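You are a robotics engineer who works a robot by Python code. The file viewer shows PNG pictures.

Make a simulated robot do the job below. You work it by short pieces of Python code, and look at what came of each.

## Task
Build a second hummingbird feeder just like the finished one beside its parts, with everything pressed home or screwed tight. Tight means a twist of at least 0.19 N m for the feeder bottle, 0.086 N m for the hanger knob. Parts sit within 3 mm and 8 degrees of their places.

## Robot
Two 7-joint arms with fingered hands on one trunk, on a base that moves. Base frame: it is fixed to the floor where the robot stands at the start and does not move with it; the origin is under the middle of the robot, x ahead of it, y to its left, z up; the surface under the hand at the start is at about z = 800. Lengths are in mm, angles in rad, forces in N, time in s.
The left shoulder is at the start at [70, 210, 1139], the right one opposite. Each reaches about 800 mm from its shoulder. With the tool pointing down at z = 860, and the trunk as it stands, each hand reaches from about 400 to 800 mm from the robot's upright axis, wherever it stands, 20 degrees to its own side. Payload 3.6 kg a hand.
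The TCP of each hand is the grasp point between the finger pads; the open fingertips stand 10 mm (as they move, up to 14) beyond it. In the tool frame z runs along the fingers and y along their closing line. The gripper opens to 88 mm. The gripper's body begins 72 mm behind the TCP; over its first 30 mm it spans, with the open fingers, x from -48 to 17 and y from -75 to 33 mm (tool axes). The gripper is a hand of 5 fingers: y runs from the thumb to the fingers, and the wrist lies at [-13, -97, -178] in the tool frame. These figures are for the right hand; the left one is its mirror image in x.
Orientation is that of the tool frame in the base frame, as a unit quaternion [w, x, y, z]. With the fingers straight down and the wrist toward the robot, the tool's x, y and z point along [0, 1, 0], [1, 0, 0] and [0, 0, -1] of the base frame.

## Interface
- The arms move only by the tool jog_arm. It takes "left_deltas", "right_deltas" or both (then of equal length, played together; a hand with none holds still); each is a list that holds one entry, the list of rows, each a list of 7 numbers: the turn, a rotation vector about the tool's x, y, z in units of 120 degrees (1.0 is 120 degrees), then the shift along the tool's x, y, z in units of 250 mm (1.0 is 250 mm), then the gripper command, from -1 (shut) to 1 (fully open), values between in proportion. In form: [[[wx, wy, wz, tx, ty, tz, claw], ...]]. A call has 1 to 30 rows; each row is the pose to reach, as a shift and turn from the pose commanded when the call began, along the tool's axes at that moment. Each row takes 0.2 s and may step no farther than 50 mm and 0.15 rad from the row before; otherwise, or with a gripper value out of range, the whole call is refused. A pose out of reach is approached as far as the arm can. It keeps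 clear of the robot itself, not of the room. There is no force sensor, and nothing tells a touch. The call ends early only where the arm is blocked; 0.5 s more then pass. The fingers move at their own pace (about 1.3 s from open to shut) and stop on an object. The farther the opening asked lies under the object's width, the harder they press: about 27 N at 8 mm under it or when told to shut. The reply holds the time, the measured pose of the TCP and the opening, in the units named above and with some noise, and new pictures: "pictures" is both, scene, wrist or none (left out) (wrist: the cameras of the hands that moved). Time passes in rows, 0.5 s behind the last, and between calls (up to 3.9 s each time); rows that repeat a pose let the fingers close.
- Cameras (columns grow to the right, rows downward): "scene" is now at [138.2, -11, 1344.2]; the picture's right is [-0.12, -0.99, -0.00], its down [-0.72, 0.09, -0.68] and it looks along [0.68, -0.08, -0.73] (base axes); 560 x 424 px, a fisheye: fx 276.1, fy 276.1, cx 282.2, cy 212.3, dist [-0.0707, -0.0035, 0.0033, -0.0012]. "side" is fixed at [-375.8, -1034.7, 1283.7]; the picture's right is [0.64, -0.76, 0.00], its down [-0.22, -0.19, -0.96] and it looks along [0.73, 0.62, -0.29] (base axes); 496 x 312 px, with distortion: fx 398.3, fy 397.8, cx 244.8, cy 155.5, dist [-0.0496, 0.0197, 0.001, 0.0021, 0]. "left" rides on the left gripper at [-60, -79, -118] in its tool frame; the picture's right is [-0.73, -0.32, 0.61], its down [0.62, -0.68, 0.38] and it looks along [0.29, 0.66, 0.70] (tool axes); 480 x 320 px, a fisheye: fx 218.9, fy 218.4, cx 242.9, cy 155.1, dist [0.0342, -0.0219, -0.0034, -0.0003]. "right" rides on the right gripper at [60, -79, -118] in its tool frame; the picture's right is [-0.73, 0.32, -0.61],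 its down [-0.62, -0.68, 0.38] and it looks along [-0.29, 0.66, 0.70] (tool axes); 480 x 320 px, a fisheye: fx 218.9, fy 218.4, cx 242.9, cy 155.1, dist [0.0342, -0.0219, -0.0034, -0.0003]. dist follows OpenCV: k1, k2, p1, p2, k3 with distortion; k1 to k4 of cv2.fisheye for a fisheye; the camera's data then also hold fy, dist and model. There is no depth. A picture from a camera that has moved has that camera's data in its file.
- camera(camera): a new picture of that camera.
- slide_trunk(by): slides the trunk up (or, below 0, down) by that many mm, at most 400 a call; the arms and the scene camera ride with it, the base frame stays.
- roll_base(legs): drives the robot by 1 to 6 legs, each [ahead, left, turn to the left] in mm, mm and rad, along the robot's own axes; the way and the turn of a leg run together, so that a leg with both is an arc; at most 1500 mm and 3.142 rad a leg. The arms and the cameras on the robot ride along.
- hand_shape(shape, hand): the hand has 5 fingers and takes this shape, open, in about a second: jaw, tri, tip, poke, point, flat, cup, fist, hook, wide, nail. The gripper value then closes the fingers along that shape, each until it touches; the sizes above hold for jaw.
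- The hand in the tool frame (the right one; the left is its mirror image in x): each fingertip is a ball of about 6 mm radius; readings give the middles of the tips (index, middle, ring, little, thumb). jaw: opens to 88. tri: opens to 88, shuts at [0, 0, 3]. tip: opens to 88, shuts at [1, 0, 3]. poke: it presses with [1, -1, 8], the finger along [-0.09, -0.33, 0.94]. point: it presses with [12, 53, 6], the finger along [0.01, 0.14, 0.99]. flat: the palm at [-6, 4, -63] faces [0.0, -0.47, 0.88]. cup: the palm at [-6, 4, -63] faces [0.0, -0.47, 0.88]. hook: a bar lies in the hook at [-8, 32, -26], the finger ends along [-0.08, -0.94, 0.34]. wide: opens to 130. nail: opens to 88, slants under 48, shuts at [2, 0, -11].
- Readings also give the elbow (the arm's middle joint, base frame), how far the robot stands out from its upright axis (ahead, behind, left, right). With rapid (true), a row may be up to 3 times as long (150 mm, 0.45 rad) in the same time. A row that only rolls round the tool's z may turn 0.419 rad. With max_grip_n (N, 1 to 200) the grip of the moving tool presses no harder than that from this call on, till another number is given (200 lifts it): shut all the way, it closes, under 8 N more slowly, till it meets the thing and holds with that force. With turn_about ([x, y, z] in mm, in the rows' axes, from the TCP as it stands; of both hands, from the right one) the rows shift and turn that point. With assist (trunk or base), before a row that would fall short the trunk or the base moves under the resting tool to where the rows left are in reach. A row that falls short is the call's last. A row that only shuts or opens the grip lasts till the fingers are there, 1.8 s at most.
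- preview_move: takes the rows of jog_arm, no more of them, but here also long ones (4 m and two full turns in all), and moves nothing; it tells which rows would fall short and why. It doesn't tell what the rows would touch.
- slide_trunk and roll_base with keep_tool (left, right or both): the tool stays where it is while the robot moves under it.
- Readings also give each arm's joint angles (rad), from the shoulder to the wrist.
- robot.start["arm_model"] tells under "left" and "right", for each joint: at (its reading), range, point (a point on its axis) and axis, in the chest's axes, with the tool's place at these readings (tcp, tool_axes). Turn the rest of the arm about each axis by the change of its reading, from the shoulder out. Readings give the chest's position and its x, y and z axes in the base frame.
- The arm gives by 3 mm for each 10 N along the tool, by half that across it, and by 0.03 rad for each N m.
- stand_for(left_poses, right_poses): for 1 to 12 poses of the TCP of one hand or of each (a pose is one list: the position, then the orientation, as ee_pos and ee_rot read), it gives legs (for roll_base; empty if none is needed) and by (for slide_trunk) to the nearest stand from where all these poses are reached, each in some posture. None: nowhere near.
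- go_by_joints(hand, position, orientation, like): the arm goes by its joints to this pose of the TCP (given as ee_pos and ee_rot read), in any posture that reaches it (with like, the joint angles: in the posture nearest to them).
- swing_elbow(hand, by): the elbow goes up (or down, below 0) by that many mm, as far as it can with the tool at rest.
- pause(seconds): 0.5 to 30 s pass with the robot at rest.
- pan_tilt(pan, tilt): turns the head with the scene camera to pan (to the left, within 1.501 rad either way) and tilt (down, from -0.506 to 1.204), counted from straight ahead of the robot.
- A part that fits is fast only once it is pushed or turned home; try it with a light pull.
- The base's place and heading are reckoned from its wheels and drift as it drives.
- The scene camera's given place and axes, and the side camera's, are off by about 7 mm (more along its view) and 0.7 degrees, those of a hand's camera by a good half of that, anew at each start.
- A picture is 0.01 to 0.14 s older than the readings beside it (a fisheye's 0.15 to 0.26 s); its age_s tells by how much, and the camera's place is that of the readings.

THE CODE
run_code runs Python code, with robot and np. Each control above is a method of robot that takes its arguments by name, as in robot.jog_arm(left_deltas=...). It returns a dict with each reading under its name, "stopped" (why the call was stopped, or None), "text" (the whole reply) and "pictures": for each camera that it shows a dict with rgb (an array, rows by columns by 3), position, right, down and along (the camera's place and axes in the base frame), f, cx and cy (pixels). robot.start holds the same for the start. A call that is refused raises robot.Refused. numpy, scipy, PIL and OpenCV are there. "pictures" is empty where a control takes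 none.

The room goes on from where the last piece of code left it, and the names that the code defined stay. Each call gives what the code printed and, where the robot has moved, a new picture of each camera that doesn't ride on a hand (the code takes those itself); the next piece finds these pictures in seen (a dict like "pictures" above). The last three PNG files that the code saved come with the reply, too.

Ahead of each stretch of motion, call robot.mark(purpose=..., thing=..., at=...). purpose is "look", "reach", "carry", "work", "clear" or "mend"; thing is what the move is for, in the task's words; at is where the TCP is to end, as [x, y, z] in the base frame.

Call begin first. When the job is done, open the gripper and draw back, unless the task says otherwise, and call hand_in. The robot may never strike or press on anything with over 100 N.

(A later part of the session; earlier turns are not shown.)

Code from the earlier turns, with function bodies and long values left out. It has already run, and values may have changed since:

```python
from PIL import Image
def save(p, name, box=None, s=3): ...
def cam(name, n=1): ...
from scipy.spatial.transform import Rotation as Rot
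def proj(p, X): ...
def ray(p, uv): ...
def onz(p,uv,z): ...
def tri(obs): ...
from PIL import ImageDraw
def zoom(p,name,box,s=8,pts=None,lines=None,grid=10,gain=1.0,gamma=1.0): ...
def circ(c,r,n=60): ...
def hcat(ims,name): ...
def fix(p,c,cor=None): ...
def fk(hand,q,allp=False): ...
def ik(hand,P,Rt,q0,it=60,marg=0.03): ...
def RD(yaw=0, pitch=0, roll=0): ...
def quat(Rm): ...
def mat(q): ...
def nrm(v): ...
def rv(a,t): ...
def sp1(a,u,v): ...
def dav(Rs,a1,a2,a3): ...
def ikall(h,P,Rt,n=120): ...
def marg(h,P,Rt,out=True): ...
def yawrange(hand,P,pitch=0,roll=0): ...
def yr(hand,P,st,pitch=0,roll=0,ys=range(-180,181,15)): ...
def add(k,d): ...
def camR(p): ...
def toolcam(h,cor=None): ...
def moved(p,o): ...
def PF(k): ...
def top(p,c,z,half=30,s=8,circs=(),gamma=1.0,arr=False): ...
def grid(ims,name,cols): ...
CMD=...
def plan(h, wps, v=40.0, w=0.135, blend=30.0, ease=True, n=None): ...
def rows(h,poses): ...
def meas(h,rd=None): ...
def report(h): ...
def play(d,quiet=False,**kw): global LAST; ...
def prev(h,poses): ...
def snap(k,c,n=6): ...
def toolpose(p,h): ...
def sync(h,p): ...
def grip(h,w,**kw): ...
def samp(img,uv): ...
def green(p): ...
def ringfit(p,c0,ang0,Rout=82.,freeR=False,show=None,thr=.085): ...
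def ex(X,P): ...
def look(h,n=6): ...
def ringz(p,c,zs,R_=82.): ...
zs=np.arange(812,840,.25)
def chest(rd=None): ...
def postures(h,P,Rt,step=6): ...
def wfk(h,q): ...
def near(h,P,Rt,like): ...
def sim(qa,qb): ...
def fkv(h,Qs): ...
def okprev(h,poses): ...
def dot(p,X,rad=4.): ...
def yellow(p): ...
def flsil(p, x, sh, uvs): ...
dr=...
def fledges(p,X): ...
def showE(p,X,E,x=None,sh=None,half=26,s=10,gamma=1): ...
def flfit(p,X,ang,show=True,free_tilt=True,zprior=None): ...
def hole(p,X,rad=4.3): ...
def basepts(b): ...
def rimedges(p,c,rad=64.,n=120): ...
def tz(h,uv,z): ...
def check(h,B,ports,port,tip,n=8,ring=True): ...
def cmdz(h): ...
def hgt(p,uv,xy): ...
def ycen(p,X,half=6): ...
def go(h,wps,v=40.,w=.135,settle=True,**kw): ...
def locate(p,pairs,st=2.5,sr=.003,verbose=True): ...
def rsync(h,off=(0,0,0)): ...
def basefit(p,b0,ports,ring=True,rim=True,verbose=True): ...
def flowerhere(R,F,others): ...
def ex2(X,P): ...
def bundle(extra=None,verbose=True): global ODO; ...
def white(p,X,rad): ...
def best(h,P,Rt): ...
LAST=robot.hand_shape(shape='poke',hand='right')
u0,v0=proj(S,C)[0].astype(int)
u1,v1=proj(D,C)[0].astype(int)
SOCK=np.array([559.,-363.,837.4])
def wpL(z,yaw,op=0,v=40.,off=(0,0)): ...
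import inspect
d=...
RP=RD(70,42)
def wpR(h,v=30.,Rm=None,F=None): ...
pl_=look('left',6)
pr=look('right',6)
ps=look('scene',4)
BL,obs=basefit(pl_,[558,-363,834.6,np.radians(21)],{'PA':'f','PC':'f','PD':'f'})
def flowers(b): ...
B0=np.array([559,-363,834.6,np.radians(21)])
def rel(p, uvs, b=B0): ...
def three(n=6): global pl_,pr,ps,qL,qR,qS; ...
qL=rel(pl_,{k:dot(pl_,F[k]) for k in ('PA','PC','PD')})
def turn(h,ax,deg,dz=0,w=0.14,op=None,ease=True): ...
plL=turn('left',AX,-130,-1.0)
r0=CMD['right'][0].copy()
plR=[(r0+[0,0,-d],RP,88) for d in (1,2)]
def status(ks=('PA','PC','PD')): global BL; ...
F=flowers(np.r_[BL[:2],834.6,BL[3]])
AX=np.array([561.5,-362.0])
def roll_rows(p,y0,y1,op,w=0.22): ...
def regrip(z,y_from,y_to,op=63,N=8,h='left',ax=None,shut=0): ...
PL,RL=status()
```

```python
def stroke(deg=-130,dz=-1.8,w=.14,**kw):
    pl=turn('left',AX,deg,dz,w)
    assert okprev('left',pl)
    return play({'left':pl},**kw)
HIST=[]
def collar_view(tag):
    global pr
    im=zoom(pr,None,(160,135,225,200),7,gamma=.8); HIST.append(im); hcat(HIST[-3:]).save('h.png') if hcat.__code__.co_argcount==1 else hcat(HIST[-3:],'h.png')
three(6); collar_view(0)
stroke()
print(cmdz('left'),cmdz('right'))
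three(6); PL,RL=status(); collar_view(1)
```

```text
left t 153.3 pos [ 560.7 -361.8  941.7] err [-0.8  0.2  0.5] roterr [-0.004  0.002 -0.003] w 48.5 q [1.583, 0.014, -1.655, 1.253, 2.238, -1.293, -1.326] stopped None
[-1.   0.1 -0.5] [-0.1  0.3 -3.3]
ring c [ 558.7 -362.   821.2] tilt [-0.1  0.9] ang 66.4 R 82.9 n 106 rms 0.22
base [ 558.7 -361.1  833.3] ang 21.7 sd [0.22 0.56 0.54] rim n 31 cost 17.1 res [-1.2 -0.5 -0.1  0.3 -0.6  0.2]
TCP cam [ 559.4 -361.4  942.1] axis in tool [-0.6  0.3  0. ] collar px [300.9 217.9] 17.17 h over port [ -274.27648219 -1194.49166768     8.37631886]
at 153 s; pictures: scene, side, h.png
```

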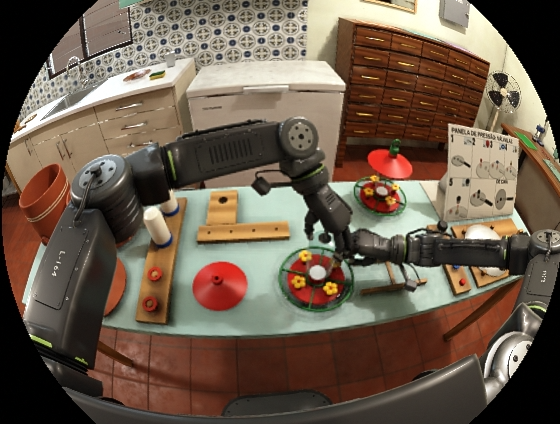

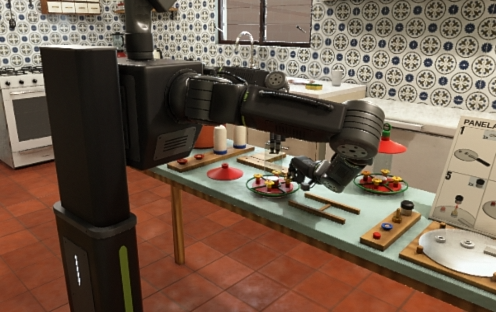

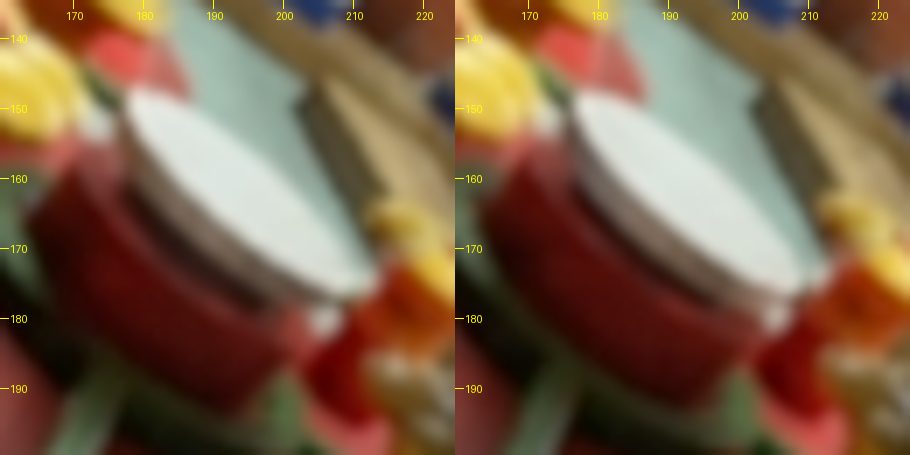

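```python
def collarz(p):
    # collar top from the right camera: centroid of the white ellipse, relative to the dot of flower C
    im=p['rgb'].astype(float); sub=im[138:190,168:220]
    m=(sub.min(2)>195)&(sub.max(2)-sub.min(2)<22)
    from scipy import ndimage as ni
    lab,n=ni.label(m); k=np.argmax(ni.sum(m,lab,range(1,n+1)))+1
    vv,uu=np.nonzero(lab==k); uv=np.array([uu.mean()+168,vv.mean()+138])
    Fc=flowers(np.r_[559.5,-362.5,834.6,np.radians(21.3)])
    yc=im[120:160,130:178]; ym=(yc[...,0]>150)&(yc[...,1]>110)&(yc[...,2]<yc[...,1]-40)
    v2,u2=np.nonzero(ym); fc=np.array([u2.mean()+130,v2.mean()+120])
    print('collar px',uv.round(2),'n',len(uu),'flower px',fc.round(2),'z',hgt(p,uv,np.array([559.5,-362.5])))
collarz(pr)
robot.mark(purpose='work',thing='feeder bottle',at=[*map(float,AX),940.])
regrip(941.2,-140,-10)
three(4); collarz(pr)
stroke(dz=-1.5)
print(cmdz('left'),cmdz('right'))
three(6); PL,RL=status(); collar_view(1); collarz(pr)
```

```text
collar px [192.28 161.14] n 248 flower px [158.71 136.5 ] z [ 557.60101251 -361.49985957  844.83232161]
left t 158.8 pos [ 560.  -361.2  940.1] err [-1.5  0.8 -1.1] roterr [ 0.004 -0.002 -0.005] w 49.1 q [1.892, -0.051, -1.888, 1.866, 1.127, -1.297, 1.869] stopped None
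collar px [191.74 160.76] n 245 flower px [158.2  136.26] z [ 557.28033765 -361.33848615  844.84171174]
left t 163.0 pos [ 560.  -361.9  939.3] err [-1.5  0.1 -0.4] roterr [ 0.003  0.005 -0.001] w 48.5 q [1.571, 0.014, -1.642, 1.255, 2.22, -1.3, -1.314] stopped None
[0.4 0.4 0.6] [ 0.7  1.  -1.6]
ring c [ 559.1 -360.   821.6] tilt [0.3 0.7] ang 64.9 R 82.9 n 102 rms 0.24
base [ 558.8 -360.7  832.8] ang 20.2 sd [0.19 0.61 0.56] rim n 29 cost 29.4 res [-2.1 -1.2 -1.1  0.  -1.9  0. ]
TCP cam [ 558.7 -360.   940.6] axis in tool [ 0.7  0.4 -0. ] collar px [300.5 218.8] 17.18 h over port [ -273.86781078 -1193.56471143     4.71878887]
collar px [190.47 160.97] n 205 flower px [158.25 136.16] z [ 556.90443978 -361.1632745   844.09449625]
at 163 s; pictures: scene, side, h.png
```

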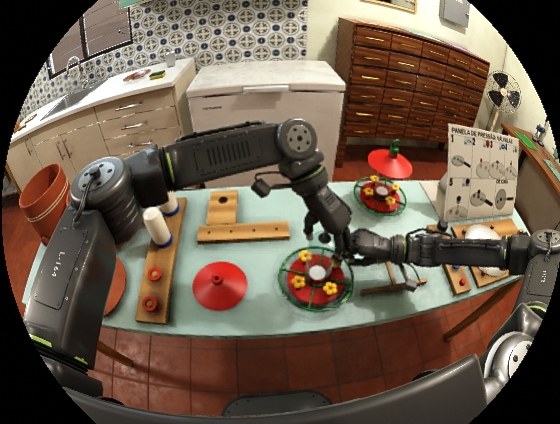

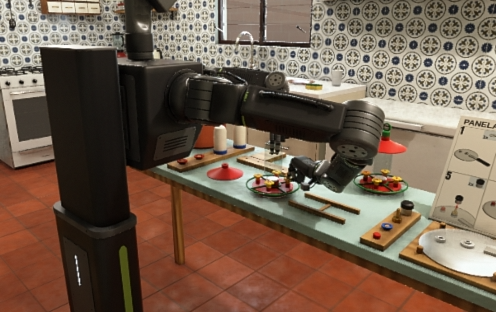

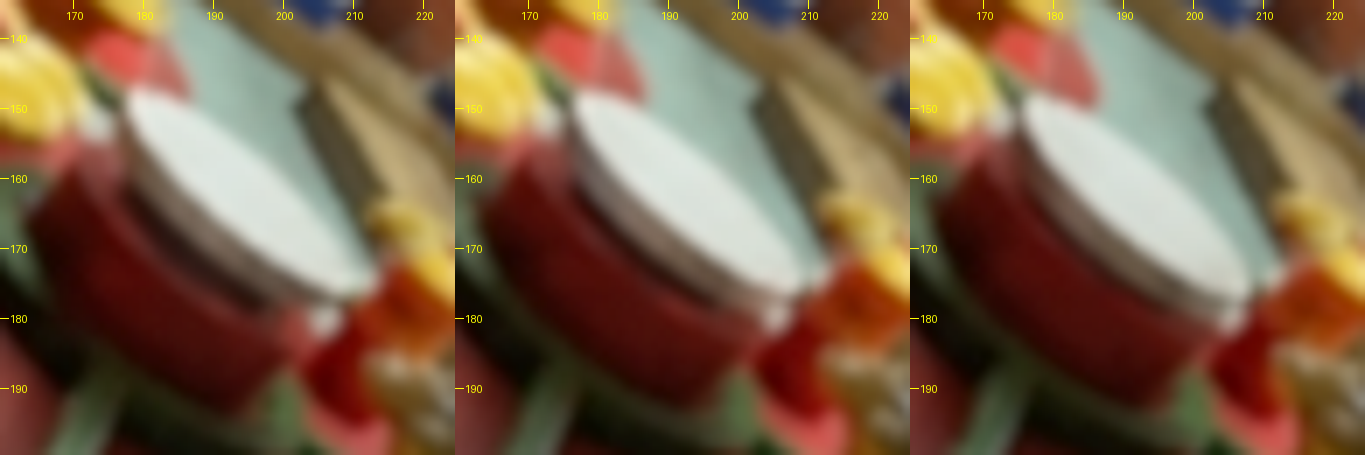

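```python
report('right'); print([cmdz('right') for i in range(1)])
robot.mark(purpose='work',thing='feeder bottle',at=[*map(float,AX),938.])
regrip(940.0,-140,-10); report('right')
three(4); collarz(pr)
stroke(dz=-1.5); report('right')
print(cmdz('left'),cmdz('right'))
three(6); PL,RL=status(); collar_view(1); collarz(pr)
```

```text
right t 163.0 pos [ 577.3 -411.7  851.6] err [-1.5 -2.3  0.2] roterr [ 0.009 -0.001  0.   ] w 0.0 q [1.354, 1.243, -2.054, 1.833, 0.351, 0.649, 0.714] stopped None
[array([ 0.7,  1. , -1.6])]
left t 168.5 pos [ 560.5 -362.1  939.6] err [-1.  -0.1 -0.4] roterr [-0.001  0.004 -0.002] w 49.0 q [1.878, -0.049, -1.883, 1.862, 1.121, -1.302, 1.866] stopped None
right t 168.5 pos [ 577.4 -411.8  851.7] err [-1.4 -2.4  0.3] roterr [ 0.008 -0.002 -0.002] w 0.0 q [1.353, 1.241, -2.054, 1.829, 0.353, 0.651, 0.712] stopped None
collar px [191.28 161.6 ] n 267 flower px [158.12 135.95] z [ 557.81083496 -361.61819539  844.21929484]
left t 172.9 pos [ 559.  -361.1  939.5] err [-2.5  0.9  1. ] roterr [-0.002  0.001  0.002] w 48.0 q [1.571, 0.017, -1.639, 1.258, 2.213, -1.297, -1.311] stopped None
right t 172.9 pos [ 577.4 -411.7  851.7] err [-1.4 -2.3  0.3] roterr [ 0.007 -0.002 -0.002] w 0.0 q [1.358, 1.246, -2.056, 1.834, 0.347, 0.648, 0.717] stopped None
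[ 1.3 -0.6 -0.3] [ 0.7  1.  -1.8]
ring c [ 560.4 -361.8  821.7] tilt [0.4 0.8] ang 65.5 R 82.9 n 103 rms 0.23
base [ 560.4 -360.5  833.8] ang 21.3 sd [0.16 0.26 0.44] rim n 35 cost 15.4 res [-0.1 -0.4  0.   0.  -0.1 -0.1]
TCP cam [ 559.1 -361.4  939.4] axis in tool [ 0.2 -1.6 -0. ] collar px [300.1 219.2] 17.22 h over port [ -273.02462558 -1194.42020085     7.42240926]
collar px [190.64 161.73] n 221 flower px [158.28 135.96] z [ 557.43355357 -361.42663768  843.78428073]
at 173 s; pictures: scene, side, h.png
```

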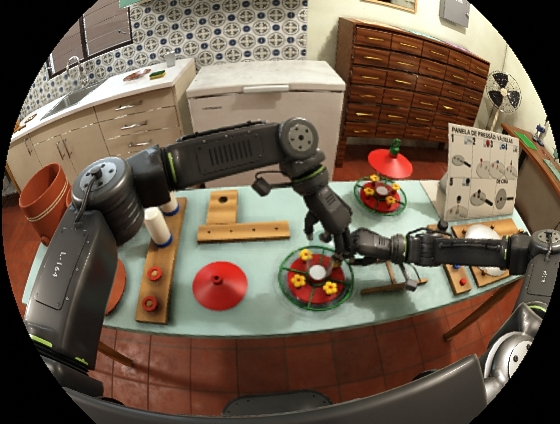

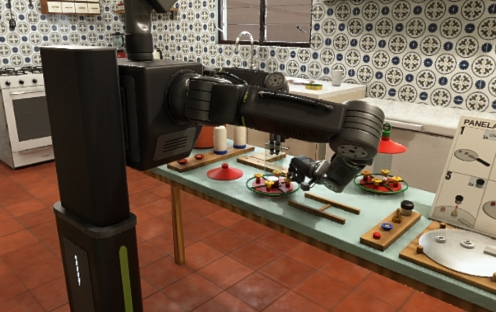

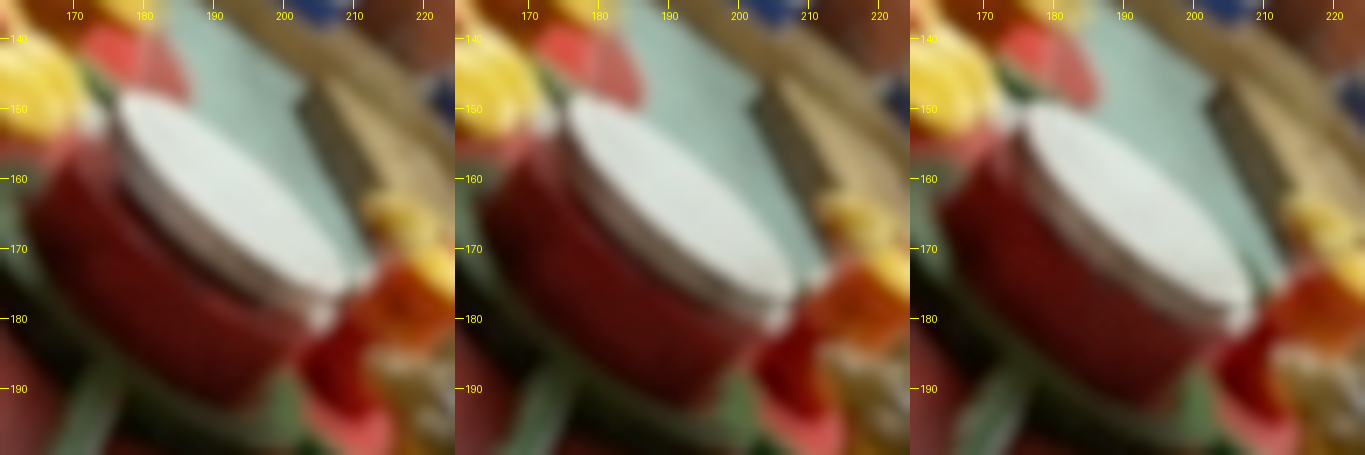

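```python
from scipy import ndimage as ni
import matplotlib
print(LAST['right_fingertips'], len(HIST))
u0,u1=proj(pr,np.array([[559.5,-362.5,815.],[559.5,-362.5,860.]]))
d=(u1-u0)/45; print(u0,u1,np.linalg.norm(d))
zs=np.arange(808,858,.1); nrm=np.array([-d[1],d[0]])/np.linalg.norm(d)
def prof(im):
    a=np.array(im).astype(float); out=0
    for o in (-3,-1.5,0,1.5,3):
        uv=u0+(zs[:,None]-815)*d+o*nrm
        out=out+np.stack([ni.map_coordinates(a[...,c],[(uv[:,1]-135+.5)*7-.5,(uv[:,0]-160+.5)*7-.5],order=1,mode='nearest') for c in range(3)],1)
    return out/5
Wd=1000;img=Image.new('RGB',(Wd,620),'white');dr=ImageDraw.Draw(img)
cols=['red','orange','green','blue','black','magenta','cyan']
for i,im in enumerate(HIST):
    P=prof(im); dr.line([((z-808)*20,600-2.3*g) for z,g in zip(zs,P[:,1])],fill=cols[i%7])
    g=P[:,1]; k=np.where((g[:-1]<160)&(g[1:]>=160))[0]; 
    r=P[:,0]-P[:,1]; kk=np.where((r[:-1]<25)&(r[1:]>=25))[0]
    print(i,'white near edge',zs[k].round(1),'red edges',zs[kk].round(1))
for z in range(810,858,5): dr.text(((z-808)*20,605),str(z),fill='black')
img.save('p.png')
```

```text
Traceback (most recent call last):
  File "code100", line 2, in <module>
    import matplotlib
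ModuleNotFoundError: No module named 'matplotlib'
at 173 s; pictures: none, as the robot has not moved
```

```python
print(LAST['right_fingertips'], len(HIST))
u0,u1=proj(pr,np.array([[559.5,-362.5,815.],[559.5,-362.5,860.]]))
d=(u1-u0)/45; print(u0,u1,np.linalg.norm(d))
zs=np.arange(808,858,.1); nrm=np.array([-d[1],d[0]])/np.linalg.norm(d)
def prof(im):
    a=np.array(im).astype(float); out=0
    for o in (-3,-1.5,0,1.5,3):
        uv=u0+(zs[:,None]-815)*d+o*nrm
        out=out+np.stack([ni.map_coordinates(a[...,c],[(uv[:,1]-135+.5)*7-.5,(uv[:,0]-160+.5)*7-.5],order=1,mode='nearest') for c in range(3)],1)
    return out/5
def profs():
    img=Image.new('RGB',(1000,620),'white');dr=ImageDraw.Draw(img)
    cols=['red','orange','green','blue','black','magenta','cyan','brown']
    for i,im in enumerate(HIST):
        P=prof(im); dr.line([((z-808)*20,600-2.3*g) for z,g in zip(zs,P[:,1])],fill=cols[i%8])
        g=P[:,1]; k=np.where((g[:-1]<165)&(g[1:]>=165))[0]; 
        r=P[:,0]-P[:,1]; kk=np.where((r[:-1]<25)&(r[1:]>=25))[0]
        print(i,'white near edge',zs[k].round(1),'red edges',zs[kk].round(1))
    for z in range(810,858,5): dr.text(((z-808)*20,605),str(z),fill='black')
    img.save('p.png')
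profs()
```

```text
[[0.4, 3.7, 3.2], [-8.7, -2.6, -40.2], [-20.3, -5.8, -46.1], [-31.4, -7.5, -52.2], [5.0, -3.1, -34.9]] 4
[172.61272058 187.28956946] [204.83202474 149.40882532] 1.1051024950419237
0 white near edge [840.3] red edges [819.]
1 white near edge [839.5] red edges [819.7]
2 white near edge [838.5] red edges [819.8]
3 white near edge [837.7] red edges [820.3]
at 173 s; pictures: p.png
```

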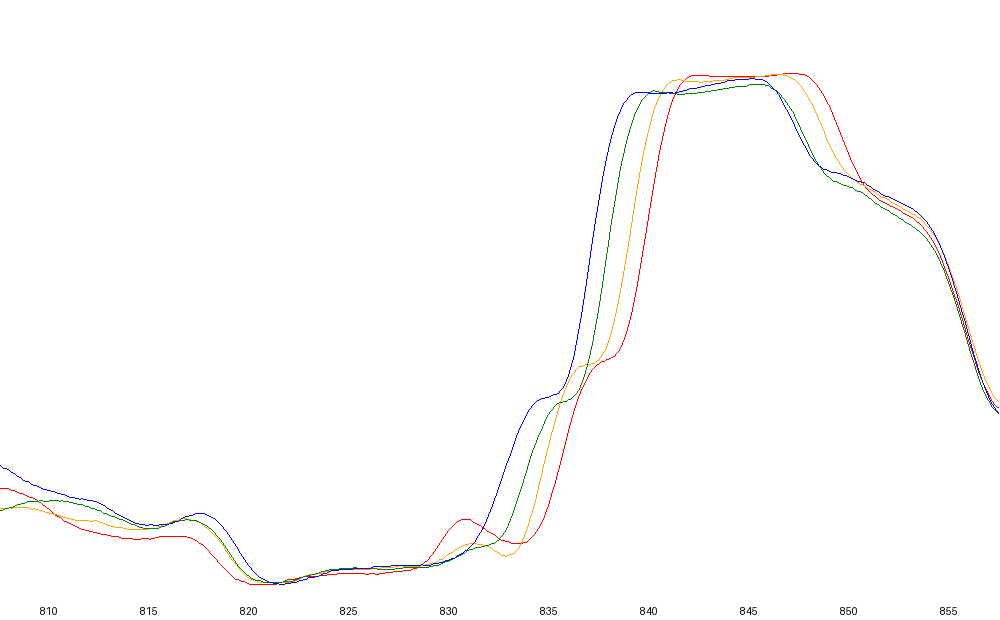

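```python
def regrip(z,y_from,y_to,op=63,N=8,h='left',ax=None,shut=0,other=None):
    ax=AX if ax is None else ax
    p0,R0,_=CMD[h]; p=np.r_[ax,z]
    y1=y_from+np.sign(y_to-y_from)*3
    pl=[(p0,R0,op),(p,RD(y1),op)]+roll_rows(p,y1,y_to,op)
    pl+=[(p,RD(y_to),op),(p,RD(y_to),shut)]
    assert okprev(h,pl)
    d={h:pl}
    if other is not None:
        o='right' if h=='left' else 'left'; q0,Q0,g=CMD[o]
        d[o]=[(q0+np.array(other)*np.clip((i-1)/5,0,1),Q0,g) for i in range(len(pl))]
    return play(d,max_grip_n=N)
robot.mark(purpose='work',thing='feeder bottle',at=[*map(float,AX),938.])
regrip(939.0,-140,-10,other=[0,0,-2.5]); print(LAST['right_fingertips'][0])
stroke(dz=-1.2); report('right')
print(cmdz('left'),cmdz('right'),LAST['right_fingertips'][0])
three(6); PL,RL=status(); collar_view(1); profs()
```

```text
left t 178.8 pos [ 559.3 -361.   940. ] err [-2.2  1.   1. ] roterr [-0.    -0.006 -0.002] w 49.8 q [1.869, -0.045, -1.881, 1.868, 1.105, -1.311, 1.873] stopped None
right t 178.8 pos [ 577.5 -411.5  851.2] err [-1.3 -2.1  2.3] roterr [ 0.011 -0.003 -0.002] w 0.0 q [1.347, 1.239, -2.053, 1.826, 0.356, 0.654, 0.707] stopped None
[1.7, 3.1, 2.8]
left t 183.2 pos [ 559.9 -361.3  938.5] err [-1.6  0.7  0.7] roterr [-0.004  0.006  0.001] w 49.5 q [1.566, 0.016, -1.632, 1.251, 2.211, -1.306, -1.316] stopped None
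right t 183.2 pos [ 577.3 -411.5  851.2] err [-1.5 -2.1  2.3] roterr [ 0.011 -0.003 -0.002] w 0.0 q [1.36, 1.246, -2.056, 1.834, 0.349, 0.651, 0.719] stopped None
[ 0.6 -0.2 -0.7] [ 1.   1.1 -3.7] [0.9, 2.4, 2.6]
Traceback (most recent call last):
  File "code102", line 17, in <module>
    three(6); PL,RL=status(); collar_view(1); profs()
                    ~~~~~~^^
  File "code95", line 3, in status
    BL,obs=basefit(pl_,B0,{k:'f' for k in ks},rim=True)
           ~~~~~~~^^^^^^^^^^^^^^^^^^^^^^^^^^^^^^^^^^^^^
  File "code59", line 7, in basefit
    E=rimedges(p,np.r_[b0[:2],b0[2]-13.3]) if rim else []
      ~~~~~~~~^^^^^^^^^^^^^^^^^^^^^^^^^^^^
  File "code44", line 10, in rimedges
    if d@nrm(np.r_[p['position'][:2]-c[:2],0])>.3 and (p['position'][:2]-c[:2])@d[:2]>rad: continue
         ~~~^^^^^^^^^^^^^^^^^^^^^^^^^^^^^^^^^^
TypeError: 'numpy.ndarray' object is not callable
at 183 s; pictures: scene, side
```

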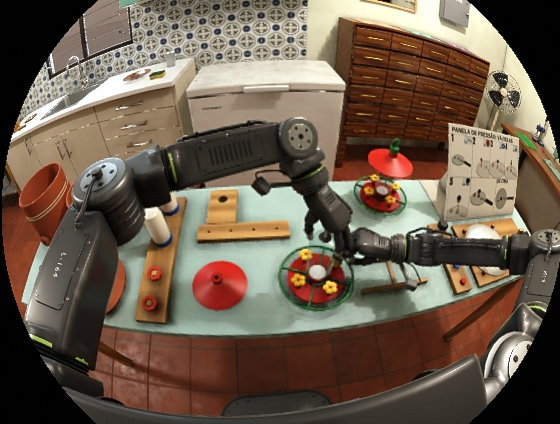

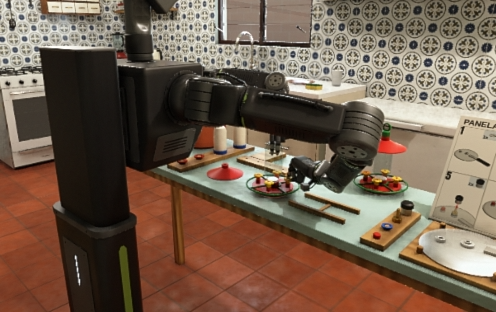

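```python
PN=nrm.copy(); PD_=d.copy(); PU0=u0.copy(); PZS=zs.copy()
def nrm(v): v=np.asarray(v,float); return v/np.linalg.norm(v)
def prof(im):
    a=np.array(im).astype(float); out=0
    for o in (-3,-1.5,0,1.5,3):
        uv=PU0+(PZS[:,None]-815)*PD_+o*PN
        out=out+np.stack([ni.map_coordinates(a[...,c],[(uv[:,1]-135+.5)*7-.5,(uv[:,0]-160+.5)*7-.5],order=1,mode='nearest') for c in range(3)],1)
    return out/5
PL,RL=status(); collar_view(1); profs()
```

```text
ring c [ 559.  -363.   823.6] tilt [0. 0.] ang 66.0 R 82.9 n 0 rms 0.0
base [ 559.7 -360.6  833.9] ang 21.0 sd [0.27 0.51 0.61] rim n 39 cost 20.7 res [-0.8 -0.5 -0.  -0.2 -0.5 -0. ]
TCP cam [ 559.1 -361.5  938.5] axis in tool [-0.4 -1.  -0. ] collar px [301.  219.1] 17.18 h over port [ -273.82417943 -1194.54728475     5.34194842]
0 white near edge [840.3] red edges [819.]
1 white near edge [839.5] red edges [819.7]
2 white near edge [838.5] red edges [819.8]
3 white near edge [837.7] red edges [820.3]
4 white near edge [836.8] red edges [820.7]
at 183 s; pictures: h.png, p.png
```

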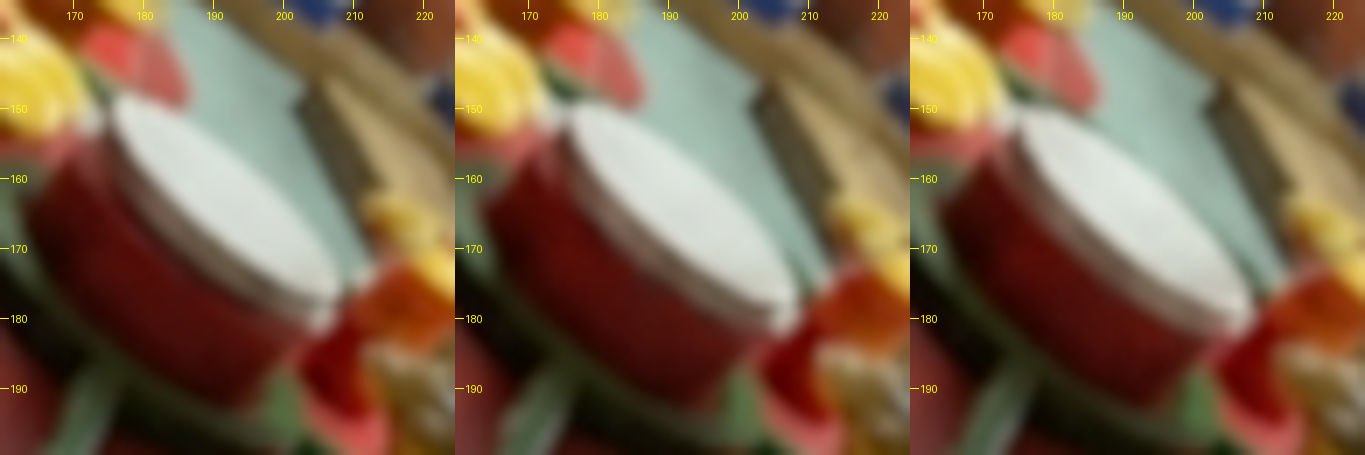

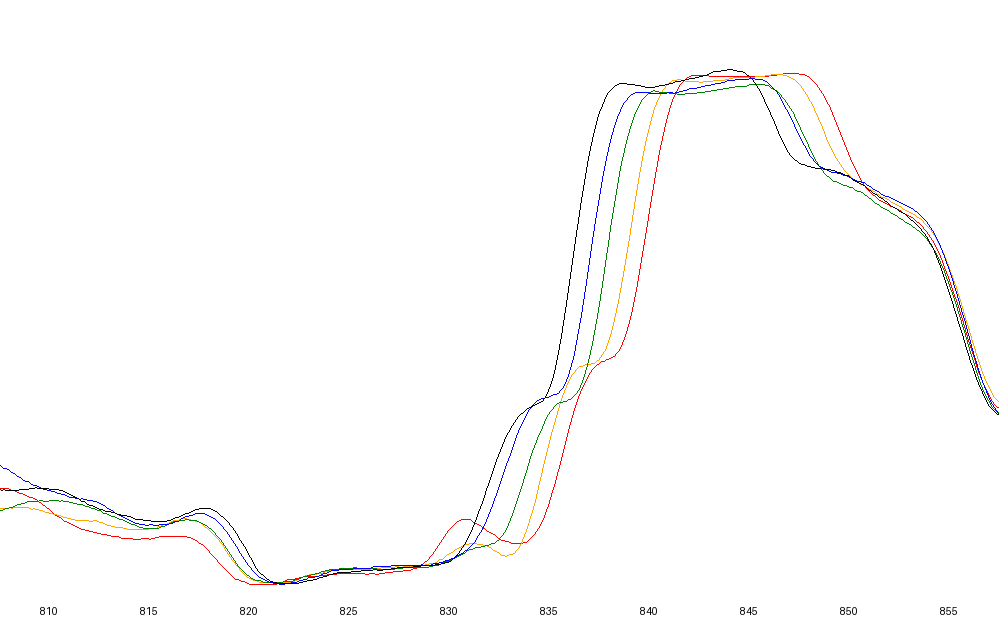

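```python
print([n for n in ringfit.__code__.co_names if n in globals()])
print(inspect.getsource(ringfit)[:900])
def fl_px(p):
    im=p['rgb'].astype(float); yc=im[120:160,130:178]; wt=np.clip((yc[...,1]-yc[...,2]-30)/40,0,1)*(yc[...,0]>140)
    v2,u2=np.mgrid[120:160,130:178]; return np.array([(wt*u2).sum(),(wt*v2).sum()])/wt.sum()
print('flower C px',fl_px(pr).round(2))
robot.mark(purpose='work',thing='feeder bottle',at=[*map(float,AX),937.])
regrip(938.0,-140,-10)
three(4); print('flower C px',fl_px(pr).round(2))
stroke(-65,dz=-.6); report('right')
three(6); collar_view(1); profs(); print('flower C px',fl_px(pr).round(2))
```

```text
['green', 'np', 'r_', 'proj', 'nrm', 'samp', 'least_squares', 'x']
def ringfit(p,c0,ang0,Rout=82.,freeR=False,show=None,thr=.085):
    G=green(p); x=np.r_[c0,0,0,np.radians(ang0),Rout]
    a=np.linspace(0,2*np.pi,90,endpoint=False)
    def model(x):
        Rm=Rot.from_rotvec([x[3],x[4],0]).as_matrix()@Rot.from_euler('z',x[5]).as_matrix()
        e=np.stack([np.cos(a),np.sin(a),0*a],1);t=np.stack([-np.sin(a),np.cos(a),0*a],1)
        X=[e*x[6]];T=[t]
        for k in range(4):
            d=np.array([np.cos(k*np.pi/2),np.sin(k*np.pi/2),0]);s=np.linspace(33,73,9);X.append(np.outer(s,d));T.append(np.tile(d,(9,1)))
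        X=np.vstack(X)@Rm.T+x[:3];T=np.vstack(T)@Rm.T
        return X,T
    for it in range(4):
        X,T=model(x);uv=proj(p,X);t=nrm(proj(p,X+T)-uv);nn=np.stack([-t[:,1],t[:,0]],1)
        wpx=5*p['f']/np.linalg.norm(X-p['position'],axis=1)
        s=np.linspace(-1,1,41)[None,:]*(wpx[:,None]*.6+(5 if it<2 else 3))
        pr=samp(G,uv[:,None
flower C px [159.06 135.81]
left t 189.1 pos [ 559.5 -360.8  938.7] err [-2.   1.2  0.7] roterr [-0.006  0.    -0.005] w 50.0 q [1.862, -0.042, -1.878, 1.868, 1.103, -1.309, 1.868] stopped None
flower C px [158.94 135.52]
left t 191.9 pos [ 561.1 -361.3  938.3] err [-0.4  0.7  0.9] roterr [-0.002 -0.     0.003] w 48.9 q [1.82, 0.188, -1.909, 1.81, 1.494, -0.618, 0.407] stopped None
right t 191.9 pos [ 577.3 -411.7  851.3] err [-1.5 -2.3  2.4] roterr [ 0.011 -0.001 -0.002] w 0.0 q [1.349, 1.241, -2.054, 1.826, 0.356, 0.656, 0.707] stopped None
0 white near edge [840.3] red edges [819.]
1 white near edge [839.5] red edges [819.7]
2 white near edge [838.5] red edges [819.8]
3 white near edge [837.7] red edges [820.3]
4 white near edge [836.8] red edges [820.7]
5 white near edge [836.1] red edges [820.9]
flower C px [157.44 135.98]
at 192 s; pictures: scene, side, h.png, p.png
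```

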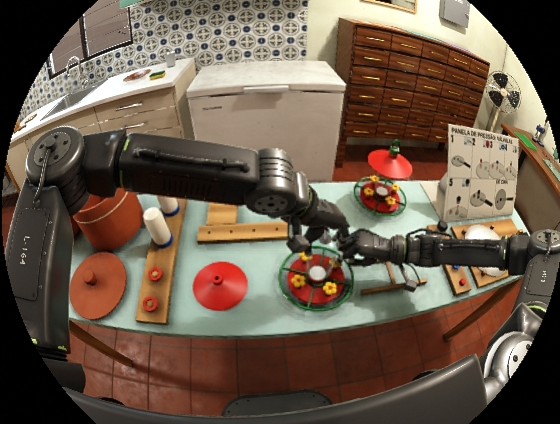

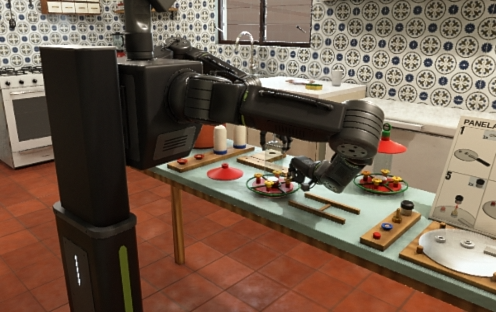

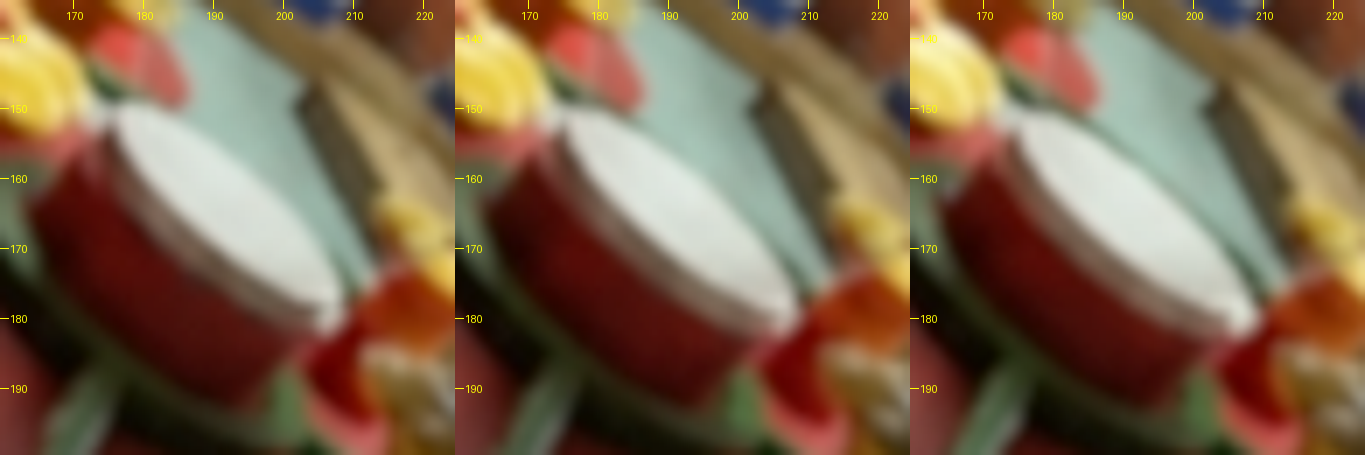

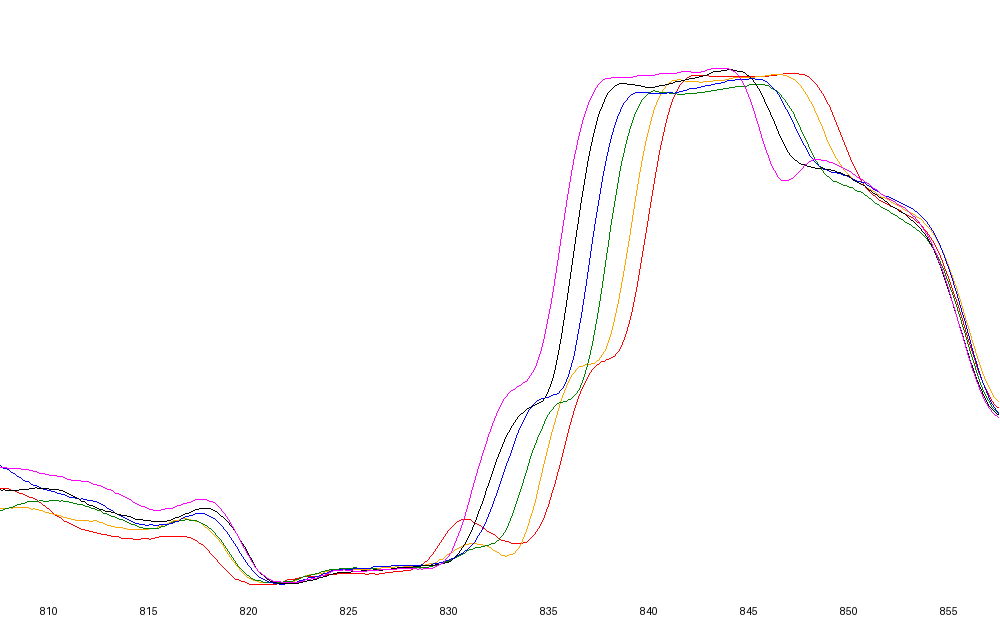

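```python
def nrm(v): v=np.asarray(v,float); return v/np.linalg.norm(v,axis=-1,keepdims=True)
status()
stroke(-65,dz=-.5); report('right')
three(6); collar_view(1); profs(); print('flower C px',fl_px(pr).round(2)); status(); print(LAST['left_fingertips'])
```

```text
ring c [ 558.9 -361.5  821.1] tilt [ 0.2 -0.4] ang 65.0 R 82.9 n 107 rms 0.28
base [ 558.3 -360.7  833.5] ang 20.0 sd [0.3  0.21 0.44] rim n 40 cost 19.3 res [-0.9  5.5 -0.1 -0.1 -1.1  0.1]
TCP cam [ 558.4 -361.4  937.4] axis in tool [ 0.1 -0.6 -0. ] collar px [300.2 218.7] 17.0 h over port [ -274.97388215 -1193.96429591     4.94898537]
left t 194.5 pos [ 559.9 -360.1  939.6] err [-1.6  1.9  2.7] roterr [0.006 0.004 0.006] w 43.6 q [1.562, 0.014, -1.63, 1.248, 2.203, -1.309, -1.304] stopped None
right t 194.5 pos [ 577.  -412.4  853.9] err [-1.8 -3.   5. ] roterr [ 0.006 -0.006 -0.004] w 0.0 q [1.356, 1.246, -2.056, 1.829, 0.347, 0.653, 0.716] stopped None
0 white near edge [840.3] red edges [819.]
1 white near edge [839.5] red edges [819.7]
2 white near edge [838.5] red edges [819.8]
3 white near edge [837.7] red edges [820.3]
4 white near edge [836.8] red edges [820.7]
5 white near edge [836.1] red edges [820.9]
6 white near edge [839.3] red edges [824.8]
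flower C px [162.74 136.57]
ring c [ 571.6 -365.2  816.9] tilt [91.6 41.9] ang 176.1 R 82.9 n 22 rms 1.17
base [ 564.9 -356.7  828.2] ang 18.8 sd [0.46 0.52 0.96] rim n 3 cost 42.1 res [-0.  -0.7 -0.   0.1  1.5  3.5]
TCP cam [ 559.4 -359.9  939.8] axis in tool [ 1.1 -6.3 -0. ] collar px [295.3 227.5] 16.94 h over port [ -257.81685526 -1185.49847849    24.06553139]
[[-7.5, 25.5, 3.1], [6.5, 28.7, 3.5], [21.1, -4.1, -55.1], [30.0, -4.7, -60.0], [-4.0, -29.0, 1.8]]
at 194 s; pictures: scene, side, h.png, p.png
```

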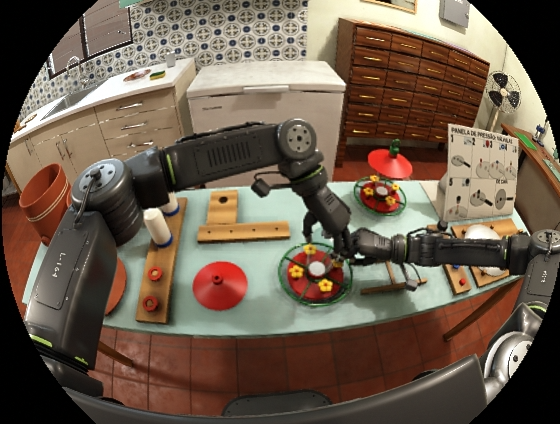

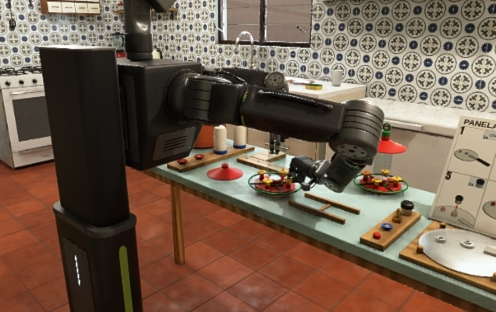

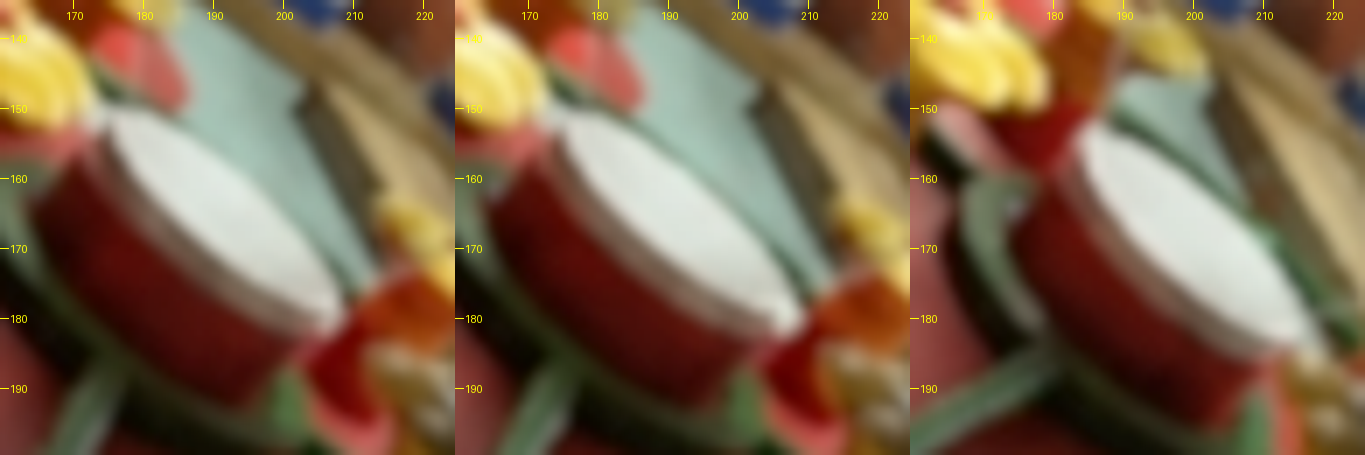

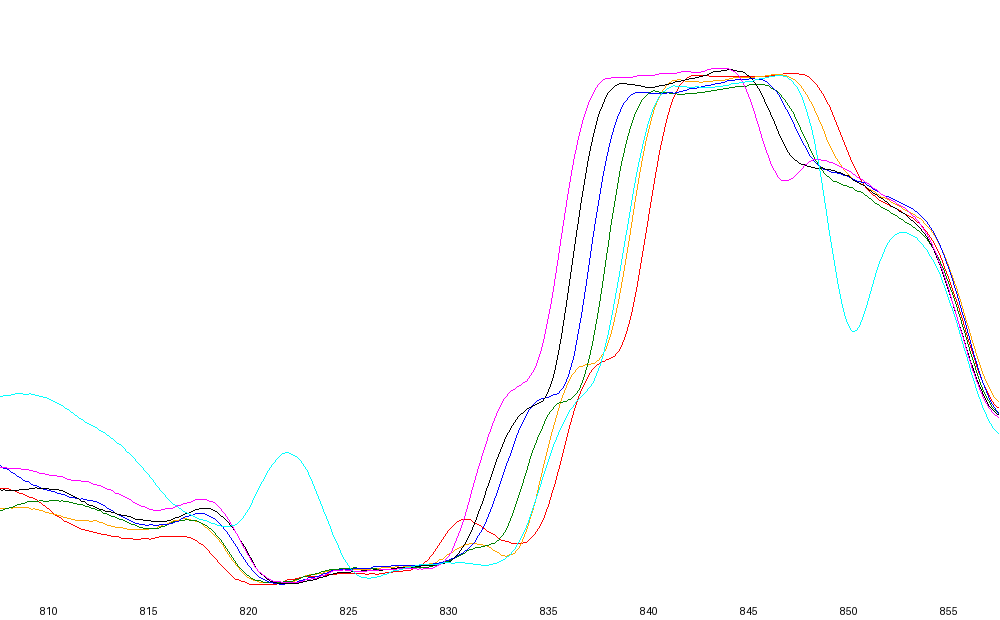

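```python
zoom(ps,'s.png',(270,200,380,320),8,gamma=.7)
Image.fromarray(pl_['rgb']).resize((1200,800),Image.BICUBIC).save('l.png')
zoom(pr,'r.png',(70,10,350,290),4,gamma=.7,grid=20)
print(LAST['right_fingertips'])
```

```text
[[2.1, 1.8, 3.0], [-8.7, -2.6, -40.2], [-20.3, -5.8, -46.1], [-31.4, -7.5, -52.2], [5.0, -3.1, -34.9]]
at 194 s; pictures: s.png, l.png, r.png
```

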